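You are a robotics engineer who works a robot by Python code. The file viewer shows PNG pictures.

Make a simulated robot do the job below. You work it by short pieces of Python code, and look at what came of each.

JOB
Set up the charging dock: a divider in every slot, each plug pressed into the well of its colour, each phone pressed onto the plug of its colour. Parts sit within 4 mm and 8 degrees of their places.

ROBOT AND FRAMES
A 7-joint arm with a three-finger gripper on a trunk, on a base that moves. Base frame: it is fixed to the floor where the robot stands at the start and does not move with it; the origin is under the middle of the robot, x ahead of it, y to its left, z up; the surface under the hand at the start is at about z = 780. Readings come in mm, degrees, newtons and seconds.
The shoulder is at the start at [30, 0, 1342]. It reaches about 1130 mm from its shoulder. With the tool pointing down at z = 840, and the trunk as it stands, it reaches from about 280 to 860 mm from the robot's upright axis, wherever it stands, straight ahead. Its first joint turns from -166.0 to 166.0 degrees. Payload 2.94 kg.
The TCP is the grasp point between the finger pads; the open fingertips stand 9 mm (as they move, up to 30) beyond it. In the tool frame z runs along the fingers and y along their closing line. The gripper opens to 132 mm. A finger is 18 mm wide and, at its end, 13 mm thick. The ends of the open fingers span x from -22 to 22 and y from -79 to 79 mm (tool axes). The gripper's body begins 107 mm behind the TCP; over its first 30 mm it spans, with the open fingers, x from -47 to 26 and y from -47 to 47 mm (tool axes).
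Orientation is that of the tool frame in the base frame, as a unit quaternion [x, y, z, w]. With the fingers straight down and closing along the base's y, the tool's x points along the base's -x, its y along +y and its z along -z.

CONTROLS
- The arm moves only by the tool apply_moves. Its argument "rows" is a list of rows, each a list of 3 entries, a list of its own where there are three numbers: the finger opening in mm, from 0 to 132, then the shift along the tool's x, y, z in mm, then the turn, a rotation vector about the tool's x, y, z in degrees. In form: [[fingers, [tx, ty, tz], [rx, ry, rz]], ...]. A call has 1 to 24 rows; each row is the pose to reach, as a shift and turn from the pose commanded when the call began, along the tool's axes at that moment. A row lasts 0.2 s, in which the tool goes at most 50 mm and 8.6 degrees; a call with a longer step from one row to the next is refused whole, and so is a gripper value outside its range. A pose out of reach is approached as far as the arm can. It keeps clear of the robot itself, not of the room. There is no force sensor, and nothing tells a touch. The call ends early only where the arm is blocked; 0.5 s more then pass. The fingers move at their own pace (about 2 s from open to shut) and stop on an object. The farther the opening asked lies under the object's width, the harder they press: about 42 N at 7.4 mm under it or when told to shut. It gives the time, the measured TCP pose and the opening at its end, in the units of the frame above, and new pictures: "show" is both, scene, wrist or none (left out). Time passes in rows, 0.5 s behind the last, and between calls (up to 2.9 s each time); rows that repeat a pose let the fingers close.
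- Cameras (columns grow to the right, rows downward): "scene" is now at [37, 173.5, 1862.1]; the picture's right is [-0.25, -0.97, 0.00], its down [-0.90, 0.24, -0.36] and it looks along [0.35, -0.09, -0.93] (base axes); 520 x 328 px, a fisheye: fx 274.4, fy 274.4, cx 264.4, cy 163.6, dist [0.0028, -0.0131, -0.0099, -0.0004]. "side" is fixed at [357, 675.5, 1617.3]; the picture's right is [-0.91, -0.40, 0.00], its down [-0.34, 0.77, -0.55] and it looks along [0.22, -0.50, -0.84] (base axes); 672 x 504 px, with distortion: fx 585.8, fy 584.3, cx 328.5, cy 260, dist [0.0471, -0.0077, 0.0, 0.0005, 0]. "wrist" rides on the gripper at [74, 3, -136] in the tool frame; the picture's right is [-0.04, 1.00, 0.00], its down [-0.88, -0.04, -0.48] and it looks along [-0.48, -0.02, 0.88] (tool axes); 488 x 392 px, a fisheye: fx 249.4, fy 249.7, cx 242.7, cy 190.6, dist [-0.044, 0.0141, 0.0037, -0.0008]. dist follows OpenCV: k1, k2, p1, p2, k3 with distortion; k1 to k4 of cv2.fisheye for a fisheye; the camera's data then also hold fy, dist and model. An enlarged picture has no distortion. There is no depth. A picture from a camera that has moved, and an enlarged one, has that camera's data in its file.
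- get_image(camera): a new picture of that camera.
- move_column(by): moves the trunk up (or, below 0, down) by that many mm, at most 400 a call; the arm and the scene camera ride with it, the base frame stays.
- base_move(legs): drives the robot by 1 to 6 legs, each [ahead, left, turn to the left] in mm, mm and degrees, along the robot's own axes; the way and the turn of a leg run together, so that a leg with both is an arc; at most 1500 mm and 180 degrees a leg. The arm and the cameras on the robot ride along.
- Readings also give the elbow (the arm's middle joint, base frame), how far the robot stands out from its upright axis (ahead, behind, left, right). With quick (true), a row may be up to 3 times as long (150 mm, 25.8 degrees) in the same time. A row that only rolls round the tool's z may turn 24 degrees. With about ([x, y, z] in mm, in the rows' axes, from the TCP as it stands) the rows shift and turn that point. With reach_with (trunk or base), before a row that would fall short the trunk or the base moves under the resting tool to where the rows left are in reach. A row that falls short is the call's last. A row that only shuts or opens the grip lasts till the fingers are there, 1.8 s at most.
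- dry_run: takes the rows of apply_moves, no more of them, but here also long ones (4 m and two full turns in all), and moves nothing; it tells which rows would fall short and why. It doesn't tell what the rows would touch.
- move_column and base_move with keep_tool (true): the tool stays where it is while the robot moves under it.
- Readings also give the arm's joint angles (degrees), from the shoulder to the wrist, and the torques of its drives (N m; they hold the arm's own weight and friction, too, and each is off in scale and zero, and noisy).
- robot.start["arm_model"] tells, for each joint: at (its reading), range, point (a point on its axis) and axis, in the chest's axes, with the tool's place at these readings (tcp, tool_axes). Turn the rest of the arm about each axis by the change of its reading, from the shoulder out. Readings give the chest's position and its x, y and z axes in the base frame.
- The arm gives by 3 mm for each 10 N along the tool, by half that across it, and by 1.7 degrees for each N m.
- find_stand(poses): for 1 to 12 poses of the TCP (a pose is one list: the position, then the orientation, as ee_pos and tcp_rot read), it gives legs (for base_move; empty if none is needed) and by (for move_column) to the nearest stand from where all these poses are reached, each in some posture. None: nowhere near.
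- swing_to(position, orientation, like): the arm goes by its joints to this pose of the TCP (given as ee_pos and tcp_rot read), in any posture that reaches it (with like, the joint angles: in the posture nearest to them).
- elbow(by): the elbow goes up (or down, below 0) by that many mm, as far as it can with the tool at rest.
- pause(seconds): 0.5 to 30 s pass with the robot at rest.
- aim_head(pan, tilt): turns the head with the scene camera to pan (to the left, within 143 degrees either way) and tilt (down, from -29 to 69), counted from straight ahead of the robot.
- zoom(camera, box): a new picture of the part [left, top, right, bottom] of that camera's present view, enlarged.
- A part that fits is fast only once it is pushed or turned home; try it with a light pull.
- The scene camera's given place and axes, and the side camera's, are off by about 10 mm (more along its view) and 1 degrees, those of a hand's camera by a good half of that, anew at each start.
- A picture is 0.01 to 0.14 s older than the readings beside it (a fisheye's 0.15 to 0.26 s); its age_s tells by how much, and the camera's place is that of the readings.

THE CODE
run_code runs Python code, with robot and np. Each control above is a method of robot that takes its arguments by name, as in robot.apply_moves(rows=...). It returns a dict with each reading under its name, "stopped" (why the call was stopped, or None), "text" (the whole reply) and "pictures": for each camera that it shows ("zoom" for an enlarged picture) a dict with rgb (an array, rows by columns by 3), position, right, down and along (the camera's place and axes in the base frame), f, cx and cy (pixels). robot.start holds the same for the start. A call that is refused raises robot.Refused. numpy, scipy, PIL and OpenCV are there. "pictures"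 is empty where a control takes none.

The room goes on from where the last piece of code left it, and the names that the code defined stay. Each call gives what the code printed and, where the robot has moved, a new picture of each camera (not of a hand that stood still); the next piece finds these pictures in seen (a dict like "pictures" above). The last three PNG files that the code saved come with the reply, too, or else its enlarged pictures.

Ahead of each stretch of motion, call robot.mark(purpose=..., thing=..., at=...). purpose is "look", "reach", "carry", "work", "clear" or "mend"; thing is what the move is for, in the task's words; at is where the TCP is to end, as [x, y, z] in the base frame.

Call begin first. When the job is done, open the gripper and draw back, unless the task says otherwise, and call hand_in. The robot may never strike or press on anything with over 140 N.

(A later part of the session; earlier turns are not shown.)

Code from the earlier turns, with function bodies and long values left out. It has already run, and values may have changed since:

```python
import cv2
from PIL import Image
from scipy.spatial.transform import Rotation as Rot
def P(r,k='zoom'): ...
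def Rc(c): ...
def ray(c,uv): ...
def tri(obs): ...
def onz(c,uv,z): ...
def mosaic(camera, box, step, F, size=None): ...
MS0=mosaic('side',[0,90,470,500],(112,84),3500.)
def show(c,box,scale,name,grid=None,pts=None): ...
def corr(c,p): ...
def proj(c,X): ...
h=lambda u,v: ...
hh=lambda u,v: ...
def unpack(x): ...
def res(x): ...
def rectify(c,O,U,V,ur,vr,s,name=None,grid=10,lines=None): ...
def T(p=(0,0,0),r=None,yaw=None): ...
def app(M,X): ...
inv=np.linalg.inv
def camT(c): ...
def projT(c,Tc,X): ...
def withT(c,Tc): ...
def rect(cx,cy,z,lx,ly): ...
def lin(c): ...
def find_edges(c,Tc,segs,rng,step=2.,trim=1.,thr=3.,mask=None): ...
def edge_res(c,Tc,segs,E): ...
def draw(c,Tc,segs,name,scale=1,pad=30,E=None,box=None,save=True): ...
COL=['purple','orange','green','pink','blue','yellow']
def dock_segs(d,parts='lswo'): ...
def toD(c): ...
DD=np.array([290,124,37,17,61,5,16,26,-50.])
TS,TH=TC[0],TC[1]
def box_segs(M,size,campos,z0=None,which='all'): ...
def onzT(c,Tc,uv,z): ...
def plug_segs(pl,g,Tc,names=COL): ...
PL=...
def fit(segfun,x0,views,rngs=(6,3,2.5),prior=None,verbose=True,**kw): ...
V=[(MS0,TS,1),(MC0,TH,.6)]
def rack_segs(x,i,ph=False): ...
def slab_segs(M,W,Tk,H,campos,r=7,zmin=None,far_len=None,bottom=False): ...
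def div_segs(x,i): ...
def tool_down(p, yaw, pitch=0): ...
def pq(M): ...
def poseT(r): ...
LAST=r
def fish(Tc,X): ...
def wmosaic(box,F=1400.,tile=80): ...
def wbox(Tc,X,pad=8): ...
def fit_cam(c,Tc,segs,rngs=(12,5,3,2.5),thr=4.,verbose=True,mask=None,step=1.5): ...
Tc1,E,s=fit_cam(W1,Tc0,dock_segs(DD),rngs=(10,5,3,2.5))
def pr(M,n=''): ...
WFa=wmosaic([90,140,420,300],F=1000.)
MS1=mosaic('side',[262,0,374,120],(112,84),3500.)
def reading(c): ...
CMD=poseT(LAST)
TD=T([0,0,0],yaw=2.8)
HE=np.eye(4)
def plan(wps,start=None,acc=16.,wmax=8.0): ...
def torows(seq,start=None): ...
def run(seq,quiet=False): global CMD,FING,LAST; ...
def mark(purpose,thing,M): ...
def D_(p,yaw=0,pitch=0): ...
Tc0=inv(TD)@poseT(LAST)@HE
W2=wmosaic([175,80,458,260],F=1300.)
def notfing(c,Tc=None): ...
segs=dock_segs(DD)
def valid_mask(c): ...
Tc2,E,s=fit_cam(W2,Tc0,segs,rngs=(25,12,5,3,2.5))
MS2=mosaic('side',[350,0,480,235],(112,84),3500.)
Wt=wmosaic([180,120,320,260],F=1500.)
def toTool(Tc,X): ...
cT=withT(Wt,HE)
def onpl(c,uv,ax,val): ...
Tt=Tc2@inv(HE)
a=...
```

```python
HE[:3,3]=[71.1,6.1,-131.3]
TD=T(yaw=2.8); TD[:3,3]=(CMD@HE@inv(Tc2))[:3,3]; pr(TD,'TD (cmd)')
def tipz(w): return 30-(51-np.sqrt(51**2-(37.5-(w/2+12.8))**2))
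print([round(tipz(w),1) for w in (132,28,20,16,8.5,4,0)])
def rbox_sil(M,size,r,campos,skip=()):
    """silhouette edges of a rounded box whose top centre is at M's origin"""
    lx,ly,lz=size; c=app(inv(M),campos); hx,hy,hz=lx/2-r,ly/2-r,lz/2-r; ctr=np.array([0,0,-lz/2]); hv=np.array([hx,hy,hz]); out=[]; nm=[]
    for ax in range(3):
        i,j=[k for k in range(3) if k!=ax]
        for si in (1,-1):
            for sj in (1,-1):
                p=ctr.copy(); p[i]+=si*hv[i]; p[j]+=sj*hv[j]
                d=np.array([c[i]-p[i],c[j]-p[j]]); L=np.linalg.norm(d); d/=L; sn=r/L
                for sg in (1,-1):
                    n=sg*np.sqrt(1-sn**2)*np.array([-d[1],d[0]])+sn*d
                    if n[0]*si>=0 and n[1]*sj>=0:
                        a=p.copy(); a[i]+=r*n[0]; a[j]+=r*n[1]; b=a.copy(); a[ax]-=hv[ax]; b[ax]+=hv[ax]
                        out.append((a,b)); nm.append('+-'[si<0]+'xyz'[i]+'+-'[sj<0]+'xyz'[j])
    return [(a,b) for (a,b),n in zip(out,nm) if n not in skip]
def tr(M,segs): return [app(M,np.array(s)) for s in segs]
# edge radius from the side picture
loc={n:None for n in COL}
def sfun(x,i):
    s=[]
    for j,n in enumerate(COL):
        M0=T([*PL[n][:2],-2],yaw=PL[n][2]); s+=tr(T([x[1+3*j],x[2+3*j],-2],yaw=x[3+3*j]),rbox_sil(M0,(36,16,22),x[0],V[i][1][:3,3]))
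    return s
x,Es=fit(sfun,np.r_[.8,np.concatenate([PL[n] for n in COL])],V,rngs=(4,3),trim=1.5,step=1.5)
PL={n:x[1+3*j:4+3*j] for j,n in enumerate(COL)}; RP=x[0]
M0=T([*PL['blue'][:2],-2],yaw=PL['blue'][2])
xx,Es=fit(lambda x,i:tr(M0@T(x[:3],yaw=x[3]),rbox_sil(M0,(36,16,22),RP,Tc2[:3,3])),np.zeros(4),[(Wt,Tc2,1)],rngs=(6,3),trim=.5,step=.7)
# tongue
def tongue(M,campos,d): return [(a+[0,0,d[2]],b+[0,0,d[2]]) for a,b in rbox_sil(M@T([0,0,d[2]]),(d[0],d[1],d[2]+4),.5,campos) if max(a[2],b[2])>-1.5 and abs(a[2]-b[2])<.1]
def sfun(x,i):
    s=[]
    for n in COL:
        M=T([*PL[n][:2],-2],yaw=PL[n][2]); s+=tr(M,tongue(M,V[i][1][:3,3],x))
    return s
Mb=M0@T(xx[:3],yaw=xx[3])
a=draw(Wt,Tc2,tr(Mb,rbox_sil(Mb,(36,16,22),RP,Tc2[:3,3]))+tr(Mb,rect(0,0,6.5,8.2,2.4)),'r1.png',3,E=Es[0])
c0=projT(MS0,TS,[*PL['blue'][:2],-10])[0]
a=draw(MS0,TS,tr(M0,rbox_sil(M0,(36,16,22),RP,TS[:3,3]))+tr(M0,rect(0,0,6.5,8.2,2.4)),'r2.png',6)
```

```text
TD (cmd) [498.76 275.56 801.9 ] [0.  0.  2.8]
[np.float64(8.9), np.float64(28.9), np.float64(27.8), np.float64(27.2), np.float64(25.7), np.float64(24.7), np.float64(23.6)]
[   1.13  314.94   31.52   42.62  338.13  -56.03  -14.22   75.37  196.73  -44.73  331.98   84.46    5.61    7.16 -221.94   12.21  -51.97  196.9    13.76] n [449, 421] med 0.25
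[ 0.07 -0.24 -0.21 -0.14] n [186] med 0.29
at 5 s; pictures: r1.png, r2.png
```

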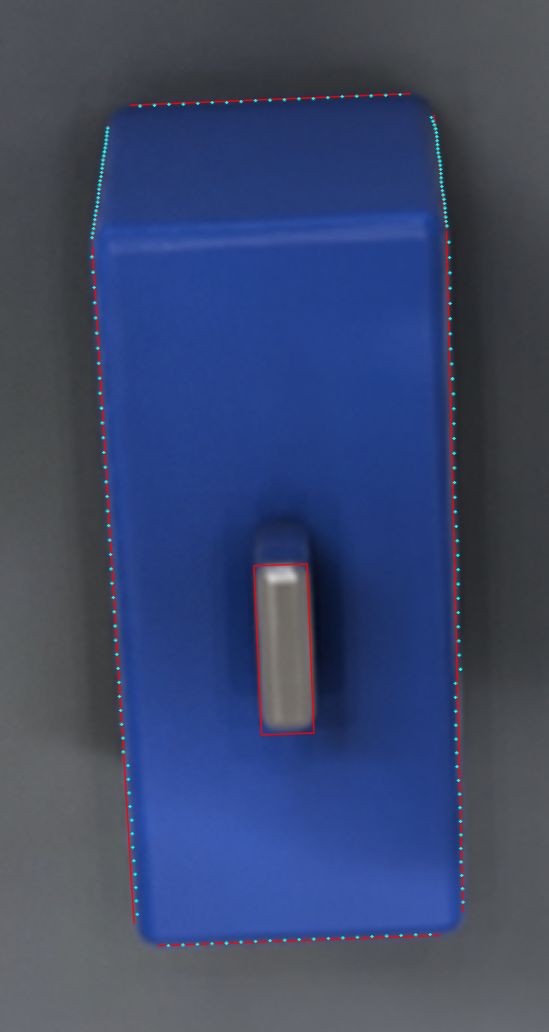

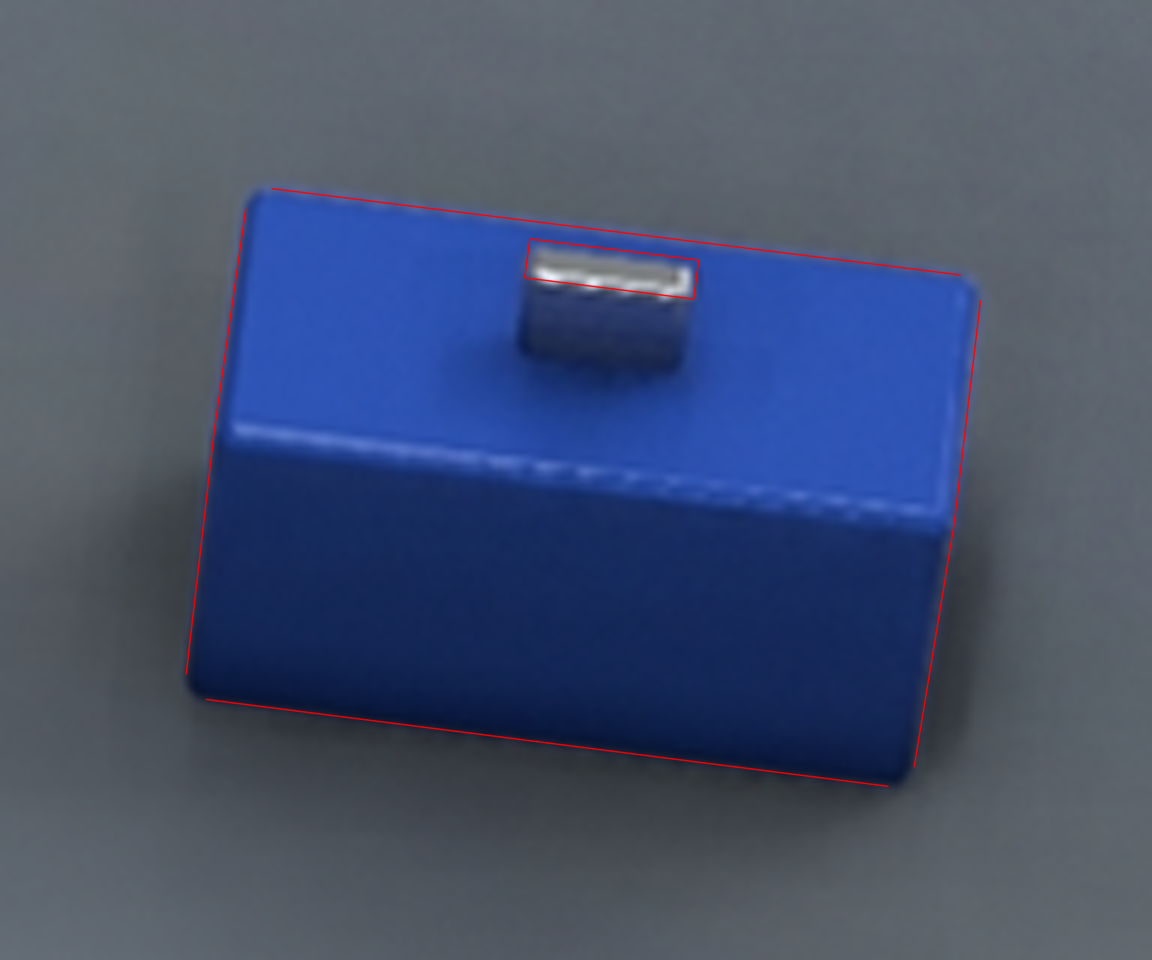

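```python
CAL=[]   # (commanded pose, tool pose in the dock frame as seen by the wrist camera)
def note_cal(Tc):
    global TDL
    Tt=Tc@inv(HE); CAL.append((CMD.copy(),Tt.copy())); TDL=CMD@inv(Tt); return Tt
def dpr(M,n=''):
    D=M@inv(T(r=[0,180,0])); e=Rot.from_matrix(D[:3,:3]).as_euler('ZYX',degrees=True); print(n,M[:3,3].round(2),'yaw %.2f pitch %.2f roll %.2f'%(e[0],-e[1],e[2]))
def ppr(M,n=''):
    e=Rot.from_matrix(M[:3,:3]).as_euler('ZYX',degrees=True); print(n,M[:3,3].round(2),'yaw %.2f pitch %.2f roll %.2f'%(e[0],-e[1],e[2]))
Tt=note_cal(Tc2); dpr(Tt,'tool now')
RP=1.1; Mb=T([7.2,-222.1,-2],yaw=12.1)
G=TDL@Mb@tool_down([0,0,20.4],0)
seq=plan([dict(M=G,v=20)],acc=10)
r=run(seq+[(8.5,G)])
```

```text
tool now [   3.41 -225.89   63.9 ] yaw 12.09 pitch -0.29 roll -0.01
t 10.8 rows 24 stopped None w 28.0 read-cmd [ 0.7  0.1 -0. ] [ 0.15 -0.06  0.07] tq [0.36, -29.09, -20.52, -3.12, -0.54, -0.05, 0.66]
t 16.0 rows 23 stopped None w 8.3 read-cmd [ 1.1  1.2 -2.4] [0.16 0.08 0.07] tq [0.41, -29.26, -20.32, -2.78, -0.01, -0.06, 0.34]
at 16 s; pictures: scene, wrist, side
```

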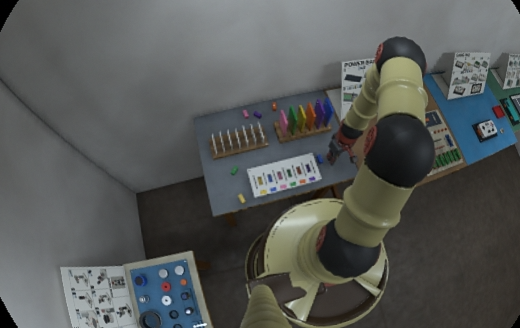

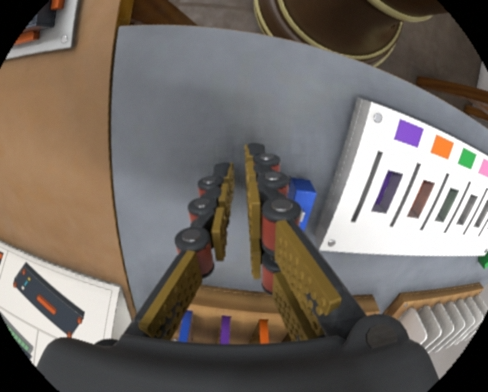

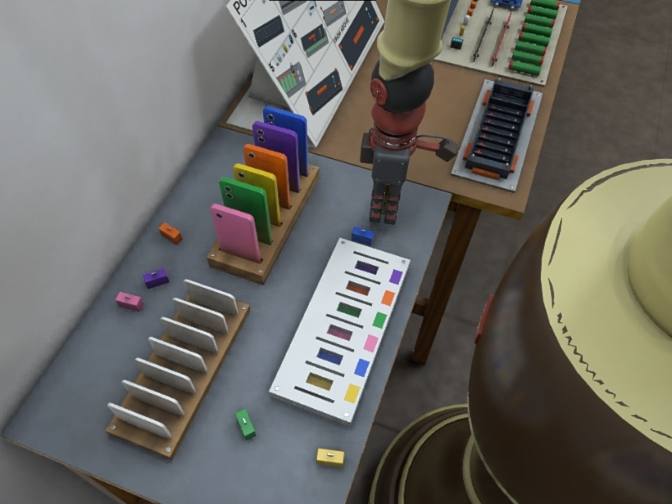

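```python
print(len(seq)); print(np.array([r_[1]+r_[2] for r_ in torows(seq,start=CAL[0][0])])[::5]); print(LAST['text'])
MS3=mosaic('side',[325,165,437,260],(112,84),3500.); show(MS3,[0,0,MS3['rgb'].shape[1],MS3['rgb'].shape[0]],2,'r1.png')
W3=wmosaic([175,80,440,280],F=1300.)
Tc3,E,s=fit_cam(W3,inv(TDL)@CMD@HE,dock_segs(DD),rngs=(25,12,5,3,2.5)); dpr(Tc3@inv(HE),'tool')
draw(W3,Tc3,dock_segs(DD)+tr(Mb,rbox_sil(Mb,(36,16,22),RP,Tc3[:3,3])),'r2.png',.8,box=[0,0,W3['rgb'].shape[1],W3['rgb'].shape[0]]);
```

```text
46
[[-0.09  0.06  0.88 -0.   -0.01 -0.  ]
 [-0.61  0.38  5.85 -0.   -0.04 -0.  ]
 [-1.12  0.69 10.82 -0.   -0.07 -0.  ]
 [-1.64  1.01 15.78 -0.   -0.1  -0.  ]
 [-2.16  1.33 20.75 -0.01 -0.13 -0.  ]
 [-2.67  1.65 25.72 -0.01 -0.16 -0.01]
 [-3.19  1.97 30.69 -0.01 -0.2  -0.01]
 [-3.71  2.29 35.66 -0.01 -0.23 -0.01]
 [-4.22  2.61 40.62 -0.01 -0.26 -0.01]
 [-4.73  2.92 45.48 -0.01 -0.29 -0.01]]
time: 16.0
ee_pos: [515.3, 54.9, 822.4]
tcp_rot: [-0.129, 0.992, -0.001, 0.002]
width: 8.3
joint angles: [31.7, 36.5, 48.1, 90.9, 1.1, 4.1, -47.3]
joint torques: [0.41, -29.26, -20.32, -2.78, -0.01, -0.06, 0.34]
elbow: [448.3, 91.4, 1501.2]
joints allow a turn about the tool's z of: [360.0, -120.0]
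trunk travel left (down, up): [-406.0, 134.0]
robot x, y, heading: [112.5, 277.4, 0.3]
stands out: [463.0, 272.0, 271.0, 289.0]
chest position: [117.4, 279.0, 1340.6]
chest axes: [[1.0, 0.0068, -0.0042], [-0.0068, 1.0, 0.0014], [0.0042, -0.0013, 1.0]]
head pan, tilt: [-14.6, 68.8]
cam fit n 781 inl 756 med 0.3
tool [   8.92 -220.83   19.48] yaw 12.10 pitch 0.02 roll -0.15
at 16 s; pictures: r1.png, r2.png
```

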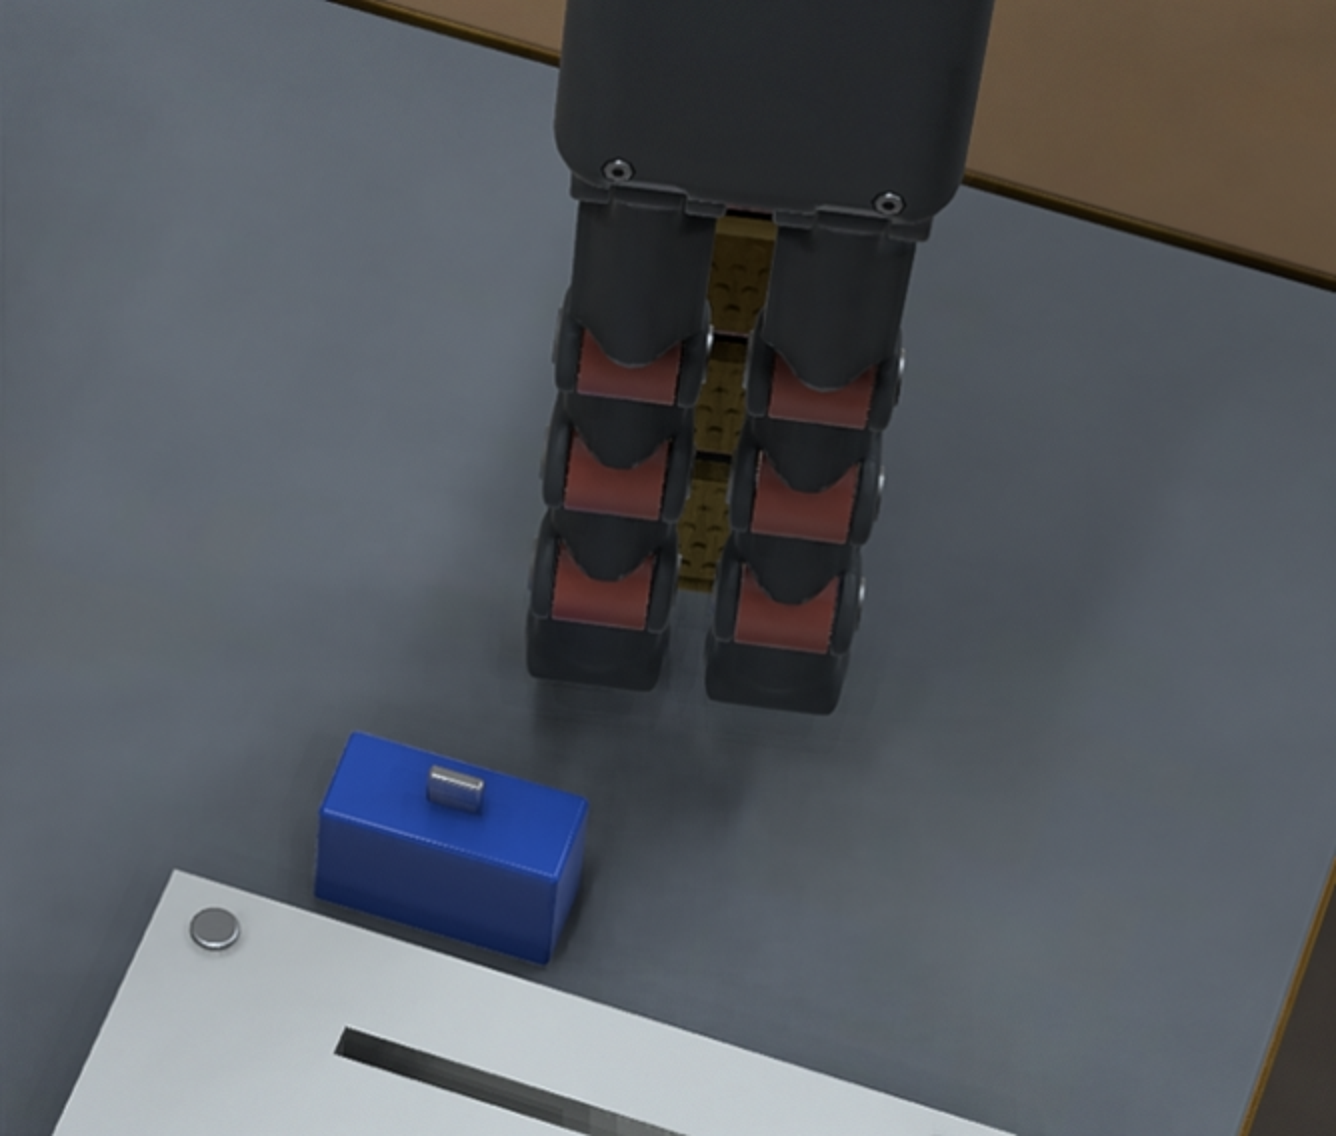

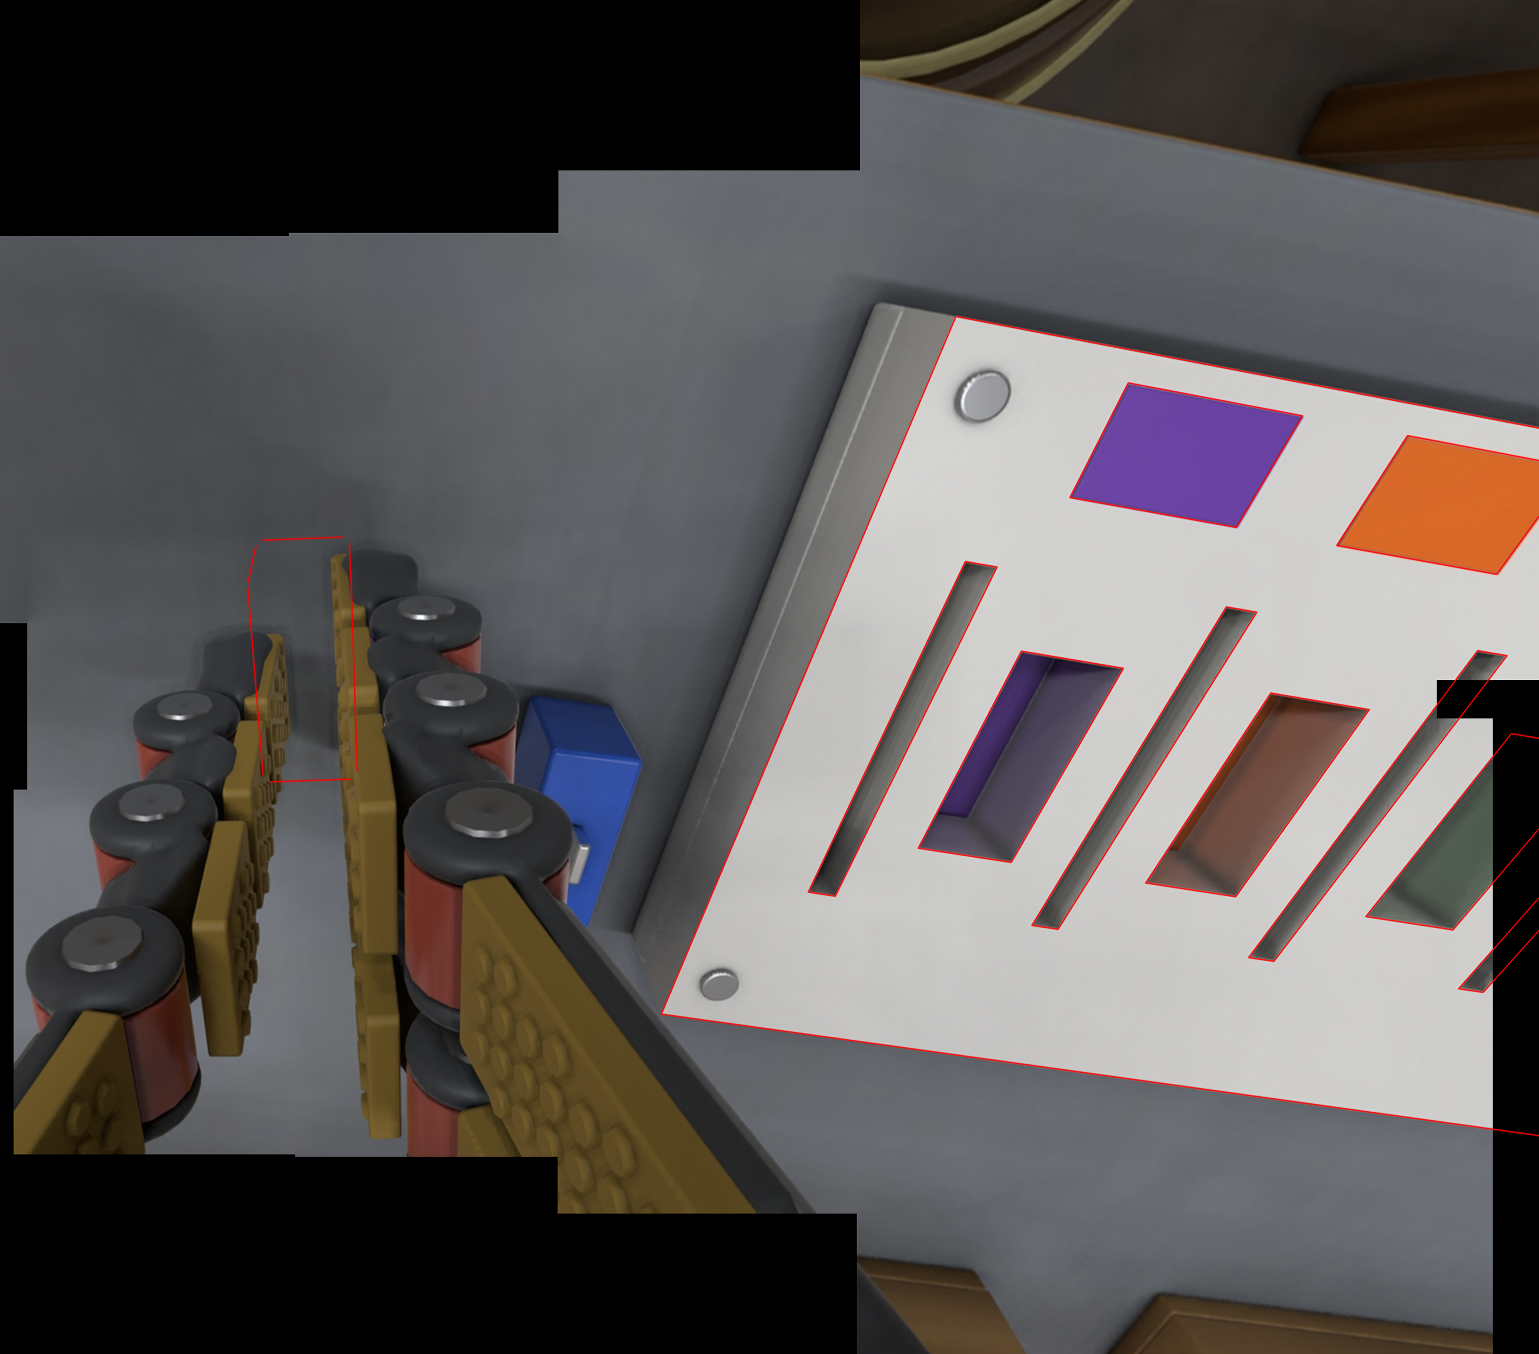

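```python
import inspect
_plan=plan
def plan(wps,start=None,acc=16.,wmax=8.0):
    wps=[dict(w,v=float(w.get('v',46.))) for w in wps]
    seq=_plan(wps,start,float(acc),wmax); return seq
q=[(354,733),(587,798),(560,876),(320,810)]
X=np.array([onzT(MS3,TS,hh(*p),-2) for p in q]); d=X[1]-X[0]+X[2]-X[3]; a=(np.degrees(np.arctan2(d[1],d[0]))+90)%180-90
print(X.mean(0),a)
M0=T([*X.mean(0)[:2],-2],yaw=a)
xx,Es=fit(lambda x,i:tr(M0@T([x[0],x[1],0],yaw=x[2]),rbox_sil(M0,(36,16,22),RP,TS[:3,3])),np.zeros(3),[(MS3,TS,1)],rngs=(6,3),trim=.5,step=.7)
Mb=M0@T([xx[0],xx[1],0],yaw=xx[2]); ppr(Mb,'blue now'); PL['blue']=np.r_[Mb[:2,3],a+xx[2]]
Tt=note_cal(Tc3)
cs=withT(MS3,inv(Tt)@TS)
print('thumb lower edge via side',onpl(cs,hh(700,591),1,-4.2),onpl(cs,hh(700,591),1,-6))
cw=withT(W3,HE)
print('pair tip',onpl(cw,(333/.8,556/.8),0,21.5),'thumb',onpl(cw,(282/.8,636/.8),0,8.5))
# finger profile seen by the wrist camera on the plane of the near finger's side, and of the thumb's side
a=rectify(cw,np.array([22.,0,0]),np.array([0,1.,0]),np.array([0,0,1.]),(-5,40),(-30,40),12,None,grid=5)
b=rectify(cw,np.array([9.,0,0]),np.array([0,1.,0]),np.array([0,0,1.]),(-40,5),(-30,40),12,None,grid=5)
Image.fromarray(np.hstack([b,a])).save('r1.png')
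MH=mosaic('scene',[305,120,365,180],(60,60),2500.); Image.fromarray(MH['rgb']).save('r2.png')
print(len(plan([dict(M=CMD@T([0,0,-45]),v=20)],acc=10)))
```

```text
[  29.12 -171.46   -2.  ] 2.2194451262530492
[ 0.16 -0.14 -0.88] n [183] med 0.25
blue now [  29.29 -171.59   -2.  ] yaw 1.34 pitch -0.00 roll 0.00
thumb lower edge via side [ 0.45 -4.2  27.51] [ 0.46 -6.   29.84]
pair tip [21.5   4.57 26.98] thumb [ 8.5  -4.25 26.82]
5
at 16 s; pictures: r1.png, r2.png
```

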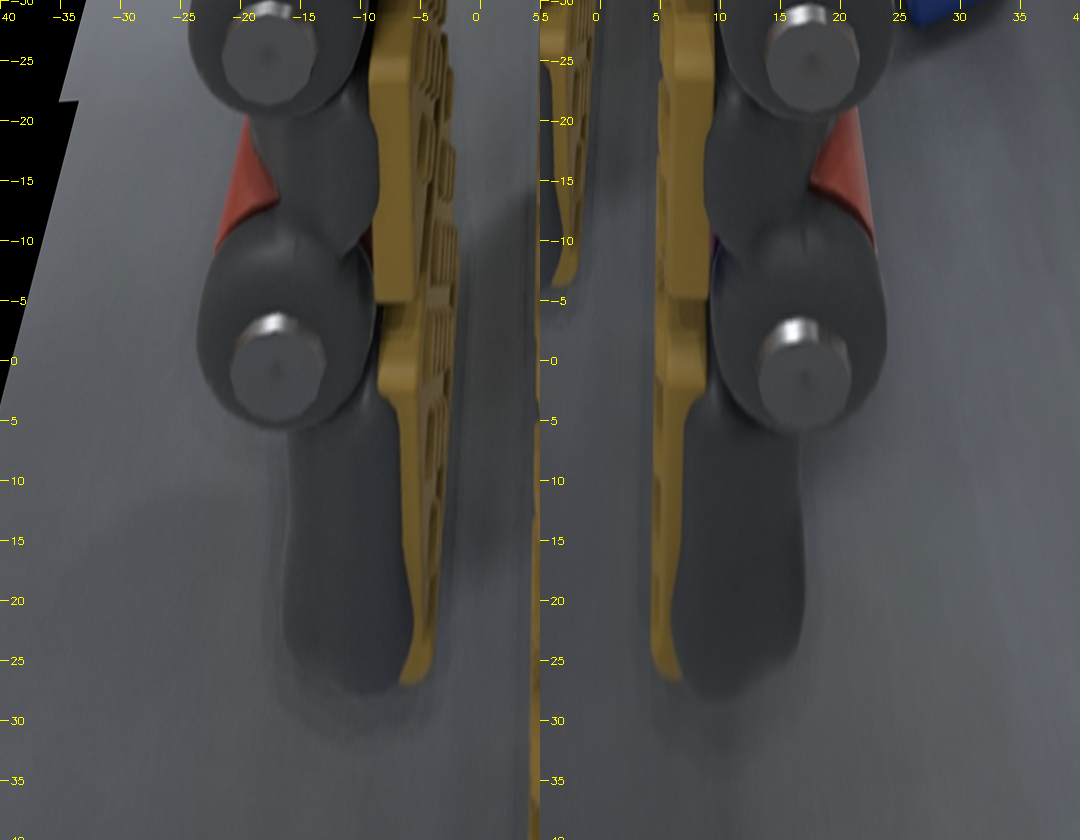

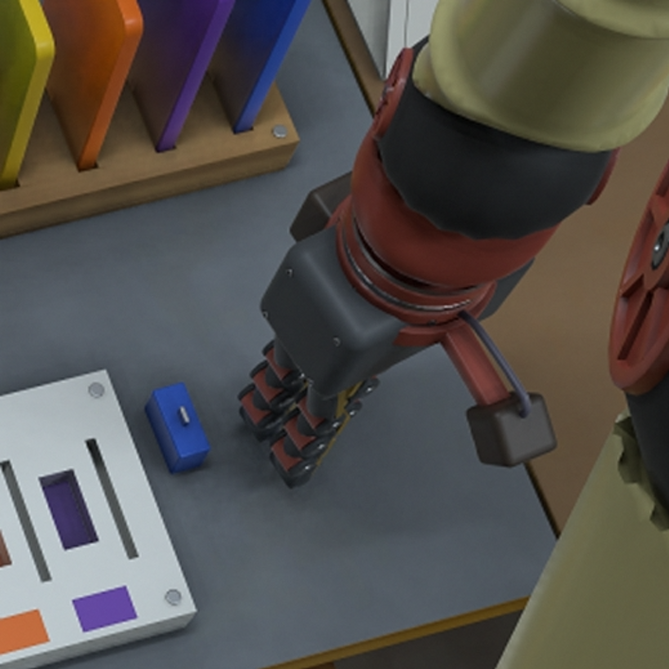

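```python
def tipz(w): return float(np.interp(w,[0,4,8.3,16,22,28,45],[24.8,25.9,26.9,28.2,28.9,29.4,30]))
def L_(p,yaw=0,pitch=0): return TDL@tool_down(p,yaw,pitch)
H=L_([*PL['blue'][:2],37],PL['blue'][2])
mark('mend','blue plug',L_([*PL['blue'][:2],12],PL['blue'][2]))
seq=plan([dict(M=L_([9,-220,50],10),r=16,f=22),dict(M=L_([27,-176,50],2),r=14),dict(M=H)])
print(len(seq)); 
for f,M in seq: dpr(inv(TDL)@M)
assert len(seq)<9
r=run(seq)
```

```text
5
 [   8.94 -220.64   26.42] yaw 11.62 pitch 0.02 roll -0.11
 [  10.53 -216.33   46.08] yaw 9.97 pitch -0.00 roll 0.00
 [  21.07 -190.5    50.  ] yaw 4.64 pitch -0.00 roll 0.00
 [  27.88 -174.49   43.11] yaw 1.69 pitch -0.00 roll 0.00
 [  29.29 -171.59   37.  ] yaw 1.34 pitch -0.00 roll 0.00
t 17.4 rows 5 stopped None w 22.5 read-cmd [ 0.9  0.3 -0.5] [ 0.22  0.01 -0.12] tq [0.16, -28.67, -19.56, -2.61, -0.25, -0.05, 0.47]
at 17 s; pictures: scene, wrist, side
```

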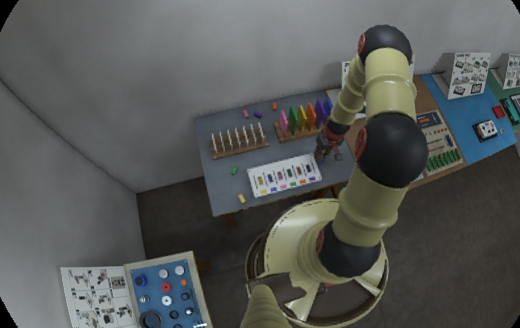

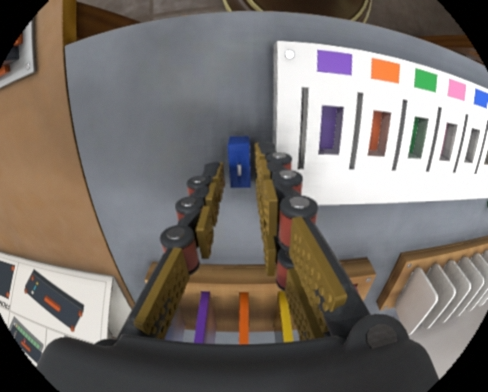

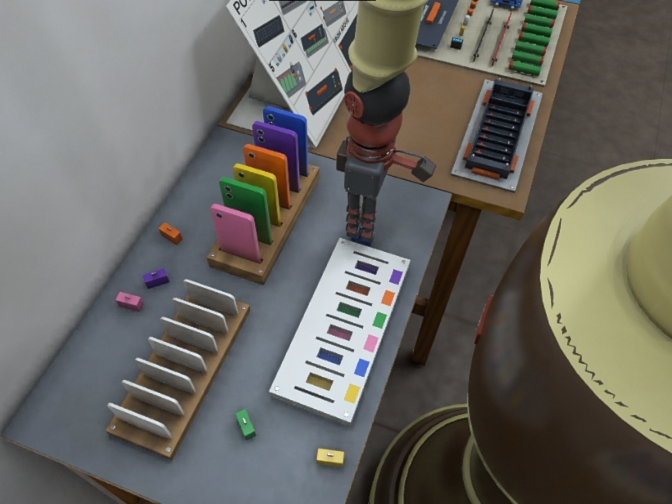

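```python
from scipy.spatial import ConvexHull
def box_pts(x0,x1,y0,y1,z0,z1): return np.array([[x,y,z] for x in (x0,x1) for y in (y0,y1) for z in (z0,z1)],float)
def finger_solids(w):
    h_=w/2; tz=tipz(w); S=[]
    for sg,xs in ((1,(3,23)),(1,(-23,-3)),(-1,(-10,10))):
        y=sorted([sg*(h_-.3),sg*(h_+14)]); S.append(box_pts(*xs,*y,tz-26,tz+1))
        y=sorted([sg*(h_),sg*(h_+22)]); S.append(box_pts(xs[0]-2,xs[1]+2,*y,tz-92,tz-20))
        a=box_pts(xs[0]-1,xs[1]+1,*y,tz-85,tz-80); b=box_pts(xs[0]-1,xs[1]+1,*sorted([sg*24,sg*48]),-110,-105); S.append(np.vstack([a,b]))
    return S
def occ_mask(c,Tc,solids,grow=4):
    m=np.zeros(c['rgb'].shape[:2],np.uint8)
    for X in solids:
        q=app(inv(Tc),X)
        if (q[:,2]<5).any(): continue
        uv=np.clip(projT(c,Tc,X),-20000,20000); cv2.fillConvexPoly(m,cv2.convexHull(uv.astype(np.int32)),1)
    if grow: m=cv2.dilate(m,np.ones((2*grow+1,2*grow+1),np.uint8))
    return m
def maskfun(m):
    H,W=m.shape; return lambda U:m[np.clip(U[:,1].astype(int),0,H-1),np.clip(U[:,0].astype(int),0,W-1)]==0
def look(box=(110,20,385,235),segs=None,solids=(),held=(),rngs=(22,10,5,3,2.5),F=1350.,Tc0=None,name=None):
    """wrist mosaic, and the camera's pose in the dock frame"""
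    W=wmosaic(box,F=F); Tc=inv(TDL)@CMD@HE if Tc0 is None else Tc0; Tp=Tc@inv(HE)
    segs=dock_segs(DD) if segs is None else segs
    m=occ_mask(W,HE,finger_solids(LAST['width'])+list(held))|occ_mask(W,Tc,solids,8)
    Tc,E,s=fit_cam(W,Tc,segs,rngs=rngs,mask=maskfun(m))
    Tt=note_cal(Tc); dpr(Tt,'tool'); D=inv(Tp)@Tt
    print('  off plan (dock axes)',(Tt[:3,3]-Tp[:3,3]).round(2),'rot(tool)',Rot.from_matrix(D[:3,:3]).as_rotvec(degrees=True).round(2))
    W['Tc']=Tc; W['E']=E; W['segs']=segs
    return W,Tc,Tt
W4,Tc4,Tt=look(box=(175,35,420,235))
draw(W4,Tc4,W4['segs']+tr(Mb,rbox_sil(Mb,(36,16,22),RP,Tc4[:3,3])),'r1.png',.7,E=W4['E'],box=[0,0,W4['rgb'].shape[1],W4['rgb'].shape[0]]);
```

```text
cam fit n 821 inl 779 med 0.22
tool [  29.68 -171.06   36.81] yaw 1.50 pitch -0.06 roll -0.15
  off plan (dock axes) [ 0.39  0.53 -0.19] rot(tool) [ 0.15  0.06 -0.16]
at 17 s; pictures: r1.png
```

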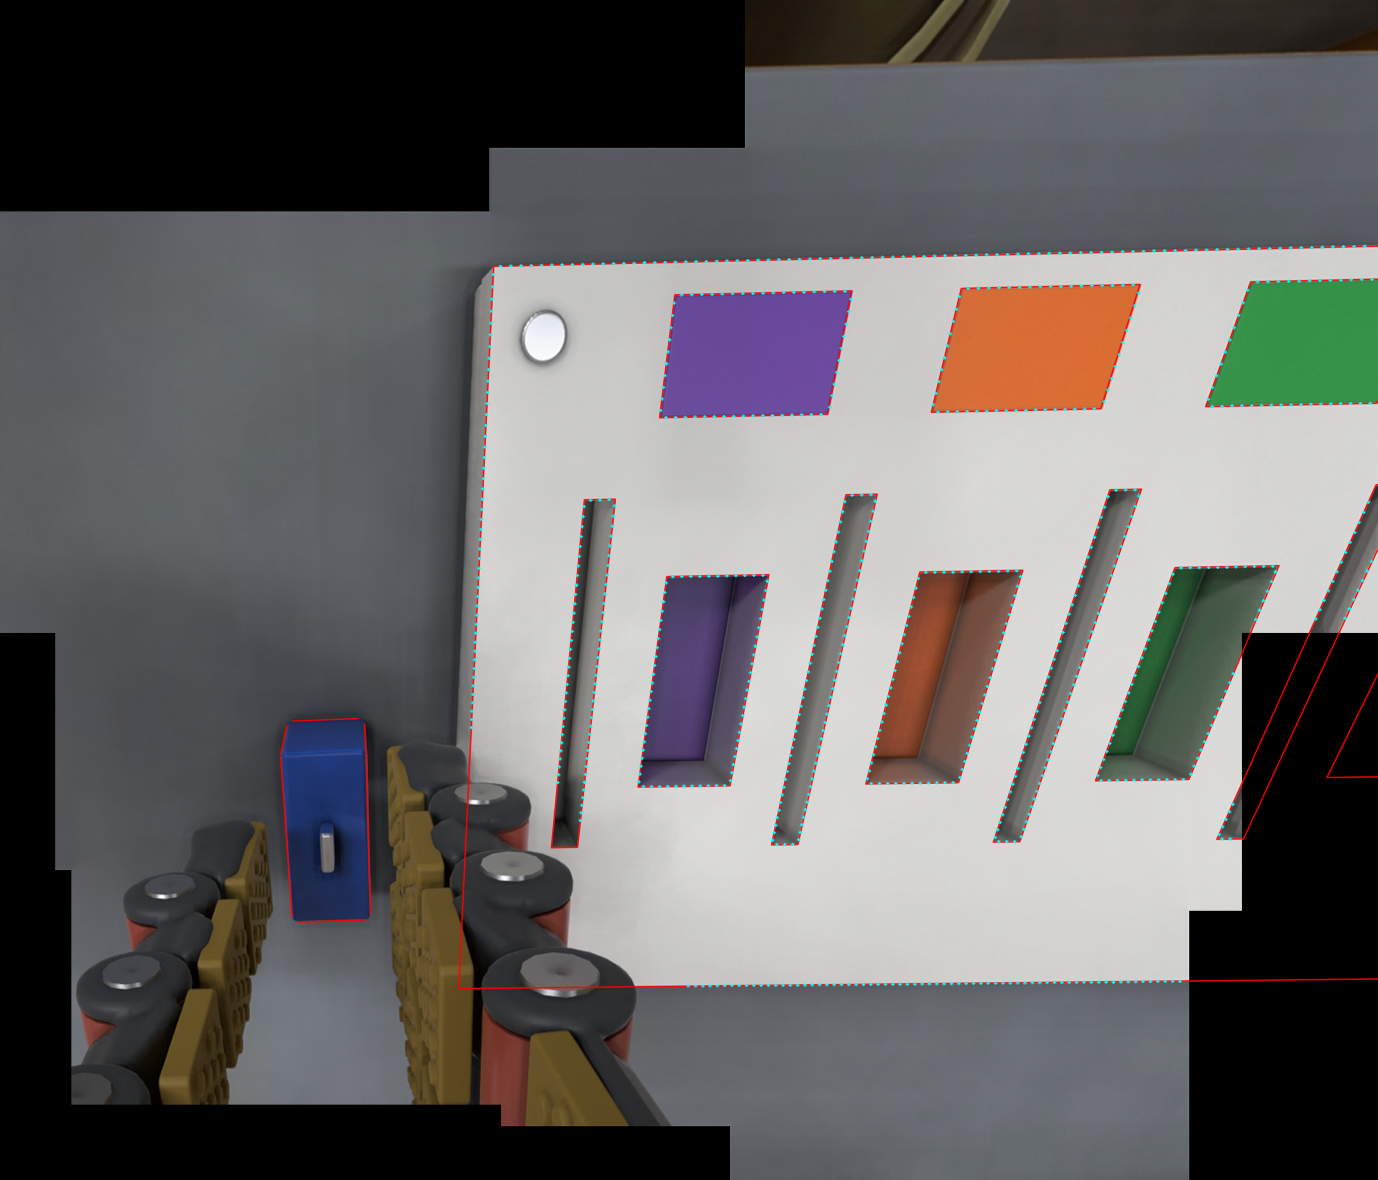

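```python
G=TDL@Mb@tool_down([0,-.2,13.8],0)
seq=plan([dict(M=G,v=14)],acc=10); print(len(seq)); assert len(seq)<6
r=run(seq)
W5,Tc5,Tt=look(box=(175,35,420,235))
draw(W5,Tc5,W5['segs']+tr(Mb,rbox_sil(Mb,(36,16,22),RP,Tc5[:3,3])),'r1.png',1.3,box=[100,800,900,1500]);
```

```text
4
t 19.0 rows 4 stopped None w 22.2 read-cmd [ 0.3 -0.9 -1.7] [-0.09  0.05  0.18] tq [0.02, -28.36, -18.49, -1.93, -0.09, 0.26, 0.32]
cam fit n 684 inl 649 med 0.23
tool [  29.27 -172.53   11.9 ] yaw 1.02 pitch 0.08 roll 0.38
  off plan (dock axes) [-0.03 -0.74  0.1 ] rot(tool) [-0.38 -0.09  0.32]
at 19 s; pictures: scene, wrist, side, r1.png
```

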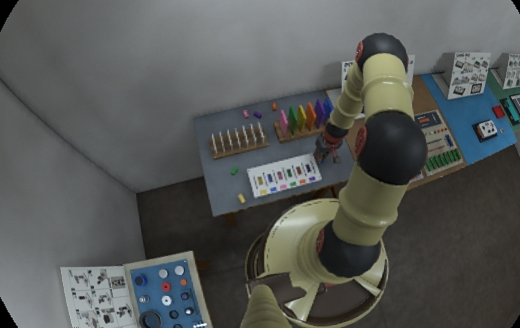

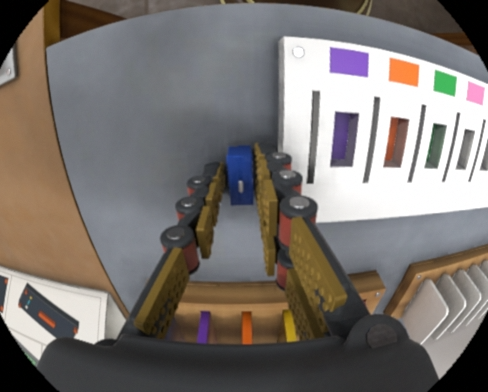

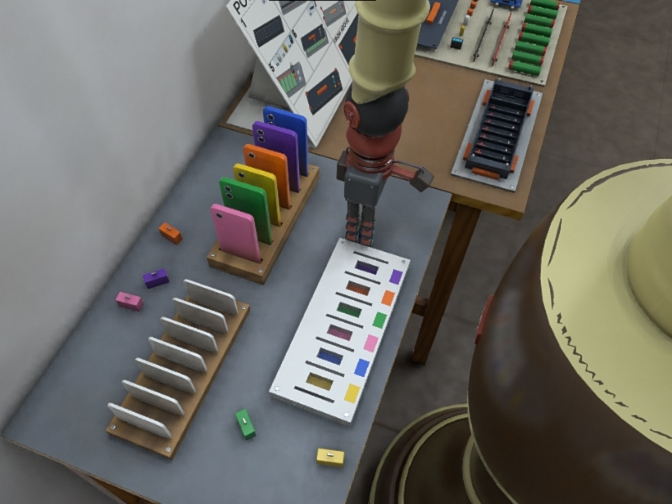

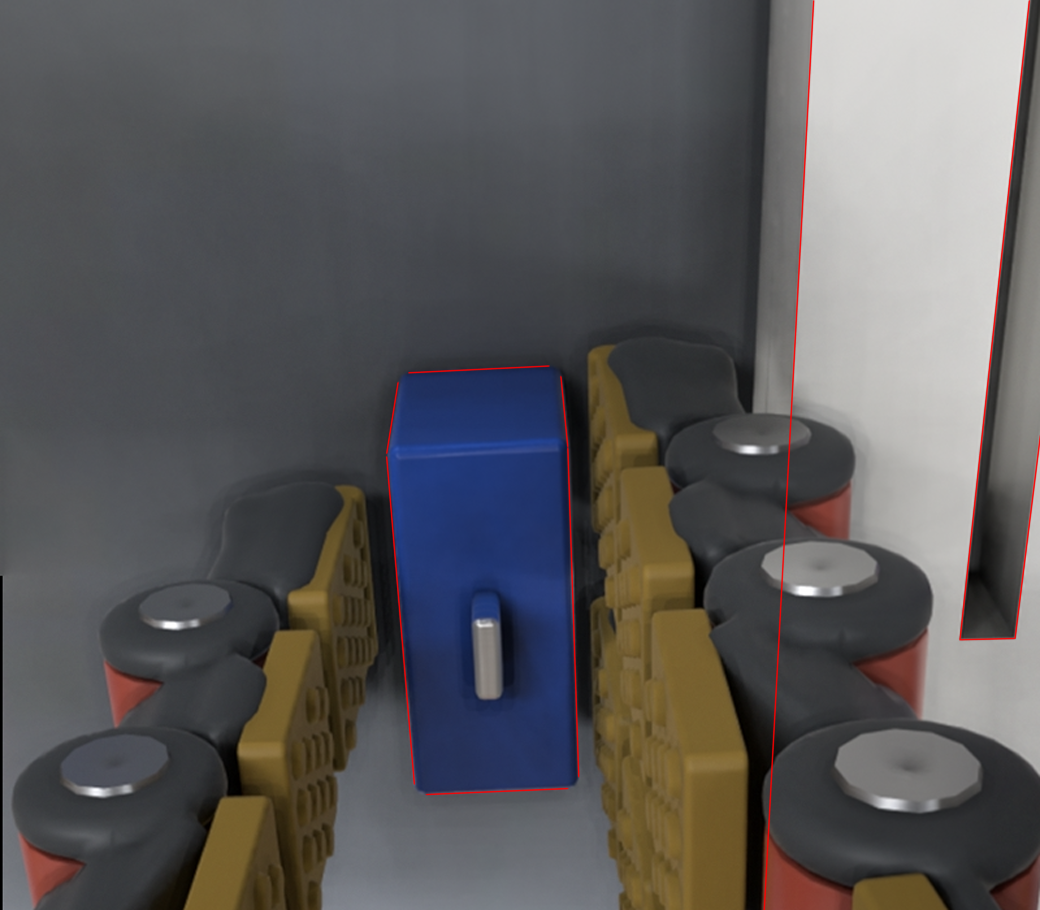

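```python
r=run([(13,CMD)])
W6,Tc6,Tt=look(box=(175,35,420,235))
draw(W6,Tc6,W6['segs']+tr(Mb,rbox_sil(Mb,(36,16,22),RP,Tc6[:3,3])),'r1.png',1.6,box=[200,950,800,1500]);
print(robot.get_image(camera='wrist')['text'])
```

```text
t 20.4 rows 1 stopped None w 16.5 read-cmd [ 1.4  0.5 -0.6] [-0.1   0.16  0.07] tq [0.18, -29.13, -19.98, -2.22, -0.13, -0.12, 0.34]
cam fit n 694 inl 660 med 0.22
tool [  28.82 -171.54   11.01] yaw 1.04 pitch -0.11 roll 0.41
  off plan (dock axes) [-0.45  0.99 -0.89] rot(tool) [-0.03  0.2  -0.02]
taken
at 20 s; pictures: scene, wrist, side, r1.png
```

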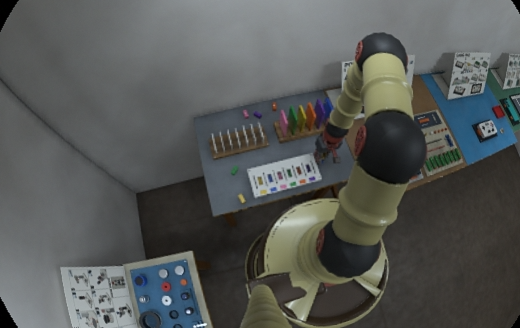

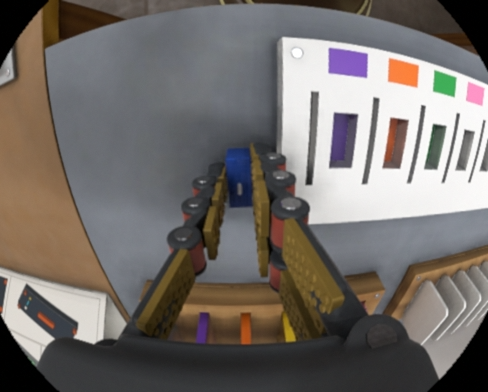

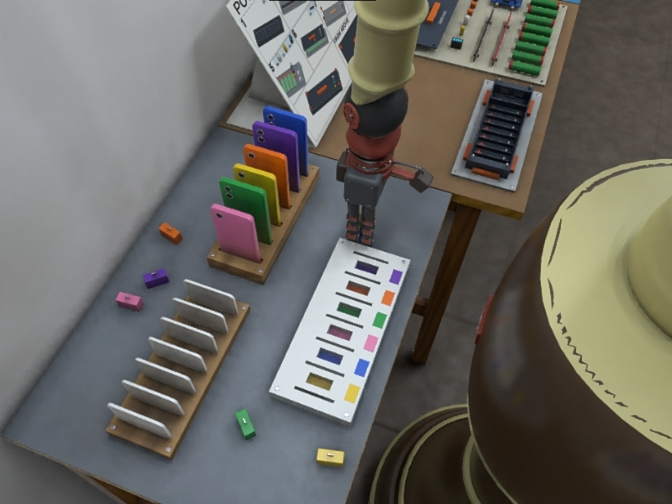

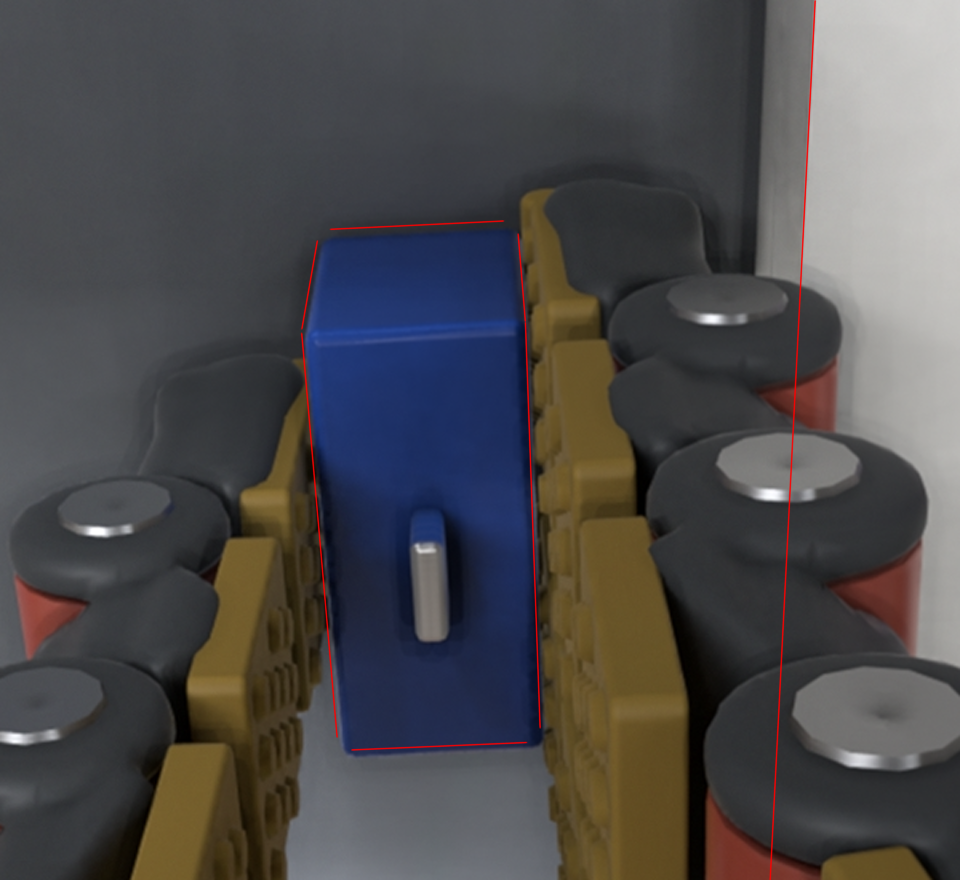

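```python
W7,Tc7,Tt=look(box=(175,35,420,235)); pr(inv(CMD)@reading(W7),'read-cmd')
def plug_edges(Mc):
    """edges of a held plug seen by the wrist camera, Mc = plug pose in the frame where the camera sits at HE"""
    s=rbox_sil(Mc,(36,16,22),RP,HE[:3,3]); 
    return s
def tongue_edges(): return [((-3.2,1.2,5.6),(3.2,1.2,5.6)),((-3.2,-1.2,5.6),(3.2,-1.2,5.6)),((3.9,-.6,5.85),(3.9,.6,5.85))]
def fit_held(W,M0,segs,sig=(1,1,.5,.7,.7,1),rngs=(12,5,3),name='r1.png',scale=2.5,wt=1.,mask=None):
    sig=np.array(sig,float)
    f=lambda x,i:tr(M0@T(x[:3],x[3:]),segs)
    x,Es=fit(f,np.zeros(6),[(W,HE,1)],rngs=rngs,prior=None if wt==0 else (lambda y:.3*wt*y/sig),trim=.3,step=.5,mask=mask)
    M=M0@T(x[:3],x[3:])
    if name: draw(W,HE,tr(M,segs),name,scale,E=Es[0],pad=40)
    return M
Mh0=inv(Tt)@Mb@T([0,0,.5]); pr(Mh0,'prior')
Mh=fit_held(W7,Mh0,plug_edges(Mh0)+tongue_edges()); ppr(T(r=[0,180,0])@Mh,'plug in hand'); ppr(Tt@Mh,'plug in dock')
```

```text
cam fit n 694 inl 659 med 0.22
tool [  28.82 -171.54   11.01] yaw 1.04 pitch -0.12 roll 0.41
  off plan (dock axes) [ 0. -0.  0.] rot(tool) [-0.  0. -0.]
read-cmd [ 0.05  0.22 -1.33] [0.01 0.08 0.06]
prior [-0.5  -0.15 12.51] [  0.48 179.88   0.64]
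[ 1.3   0.21 -1.47  0.12  1.1   0.47] n [271] med 0.32
plug in hand [  1.8    0.06 -13.98] yaw 0.77 pitch -0.99 roll -0.29
plug in dock [  30.59 -171.36   -2.97] yaw 1.81 pitch -1.10 roll 0.12
at 20 s; pictures: r1.png
```

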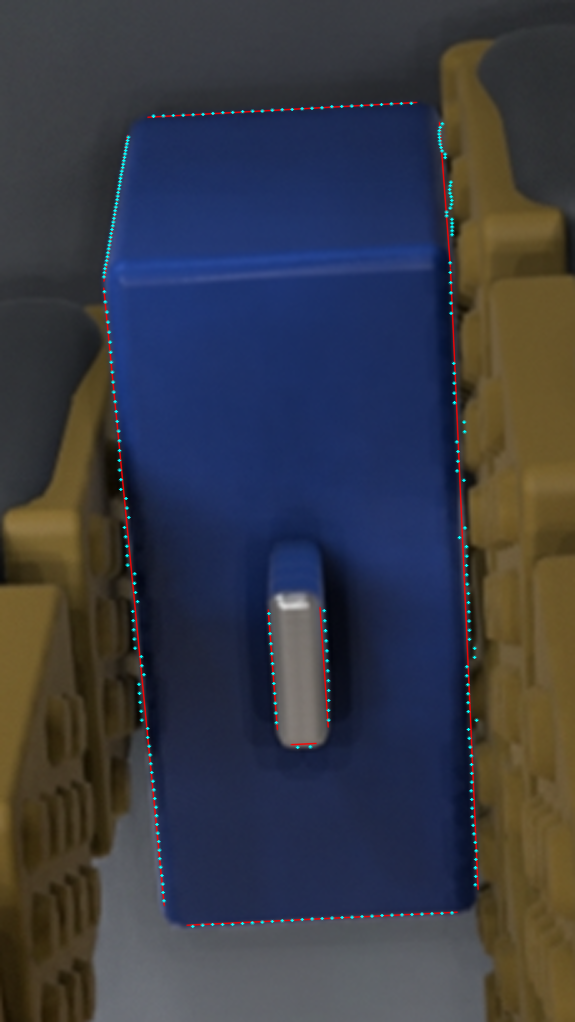

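```python
Mh0=inv(Tt)@Mb@T([0,0,.3])
Mh=fit_held(W7,Mh0,plug_edges(Mh0)+tongue_edges(),sig=(1,1,.03,.3,.05,1),name=None); ppr(T(r=[0,180,0])@Mh,'plug in hand'); ppr(Tt@Mh,'plug in dock')
WY={n:(i-2.5)*42 for i,n in enumerate(COL)}
def part_at(p,yaw=0,r=None): return TDL@T(p,yaw=yaw)@(np.eye(4) if r is None else T(r=r))@inv(Mh)
H=part_at([0,WY['blue'],22+4])
mark('carry','blue plug',part_at([0,WY['blue'],16]))
seq=plan([dict(M=TDL@T([0,-.5,48])@Tt,r=18),dict(M=part_at([0,WY['blue'],22+22]),r=16),dict(M=H,v=20)])
print(len(seq)); assert len(seq)<14
for f,M in seq: ppr(inv(TDL)@M@Mh)
r=run(seq)
```

```text
[ 0.97  0.24 -1.06  0.12  0.09  0.5 ] n [272] med 0.3
plug in hand [  1.47   0.09 -13.77] yaw 0.81 pitch 0.02 roll -0.28
plug in dock [  30.26 -171.33   -2.76] yaw 1.84 pitch -0.09 roll 0.12
10
 [  30.26 -171.41    4.08] yaw 1.84 pitch -0.09 roll 0.12
 [  30.26 -171.62   24.61] yaw 1.84 pitch -0.09 roll 0.12
 [  27.64 -151.51   45.13] yaw 1.68 pitch -0.08 roll 0.11
 [  22.21 -109.41   44.91] yaw 1.35 pitch -0.07 roll 0.09
 [ 16.78 -67.22  44.69] yaw 1.02 pitch -0.05 roll 0.07
 [ 11.34 -25.04  44.46] yaw 0.69 pitch -0.03 roll 0.05
 [ 5.96 16.74 44.24] yaw 0.36 pitch -0.02 roll 0.02
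 [ 1.83 48.83 44.03] yaw 0.11 pitch -0.01 roll 0.01
 [ 0.05 62.57 32.82] yaw 0.00 pitch -0.00 roll -0.00
 [ 0. 63. 26.] yaw 0.00 pitch -0.00 roll -0.00
t 23.6 rows 10 stopped None w 16.5 read-cmd [ 0.3 -1.3 -0.9] [ 0.03 -0.08  0.06] tq [0.43, -23.0, -19.18, -1.92, -0.05, -0.06, 0.31]
at 24 s; pictures: scene, wrist, side
```

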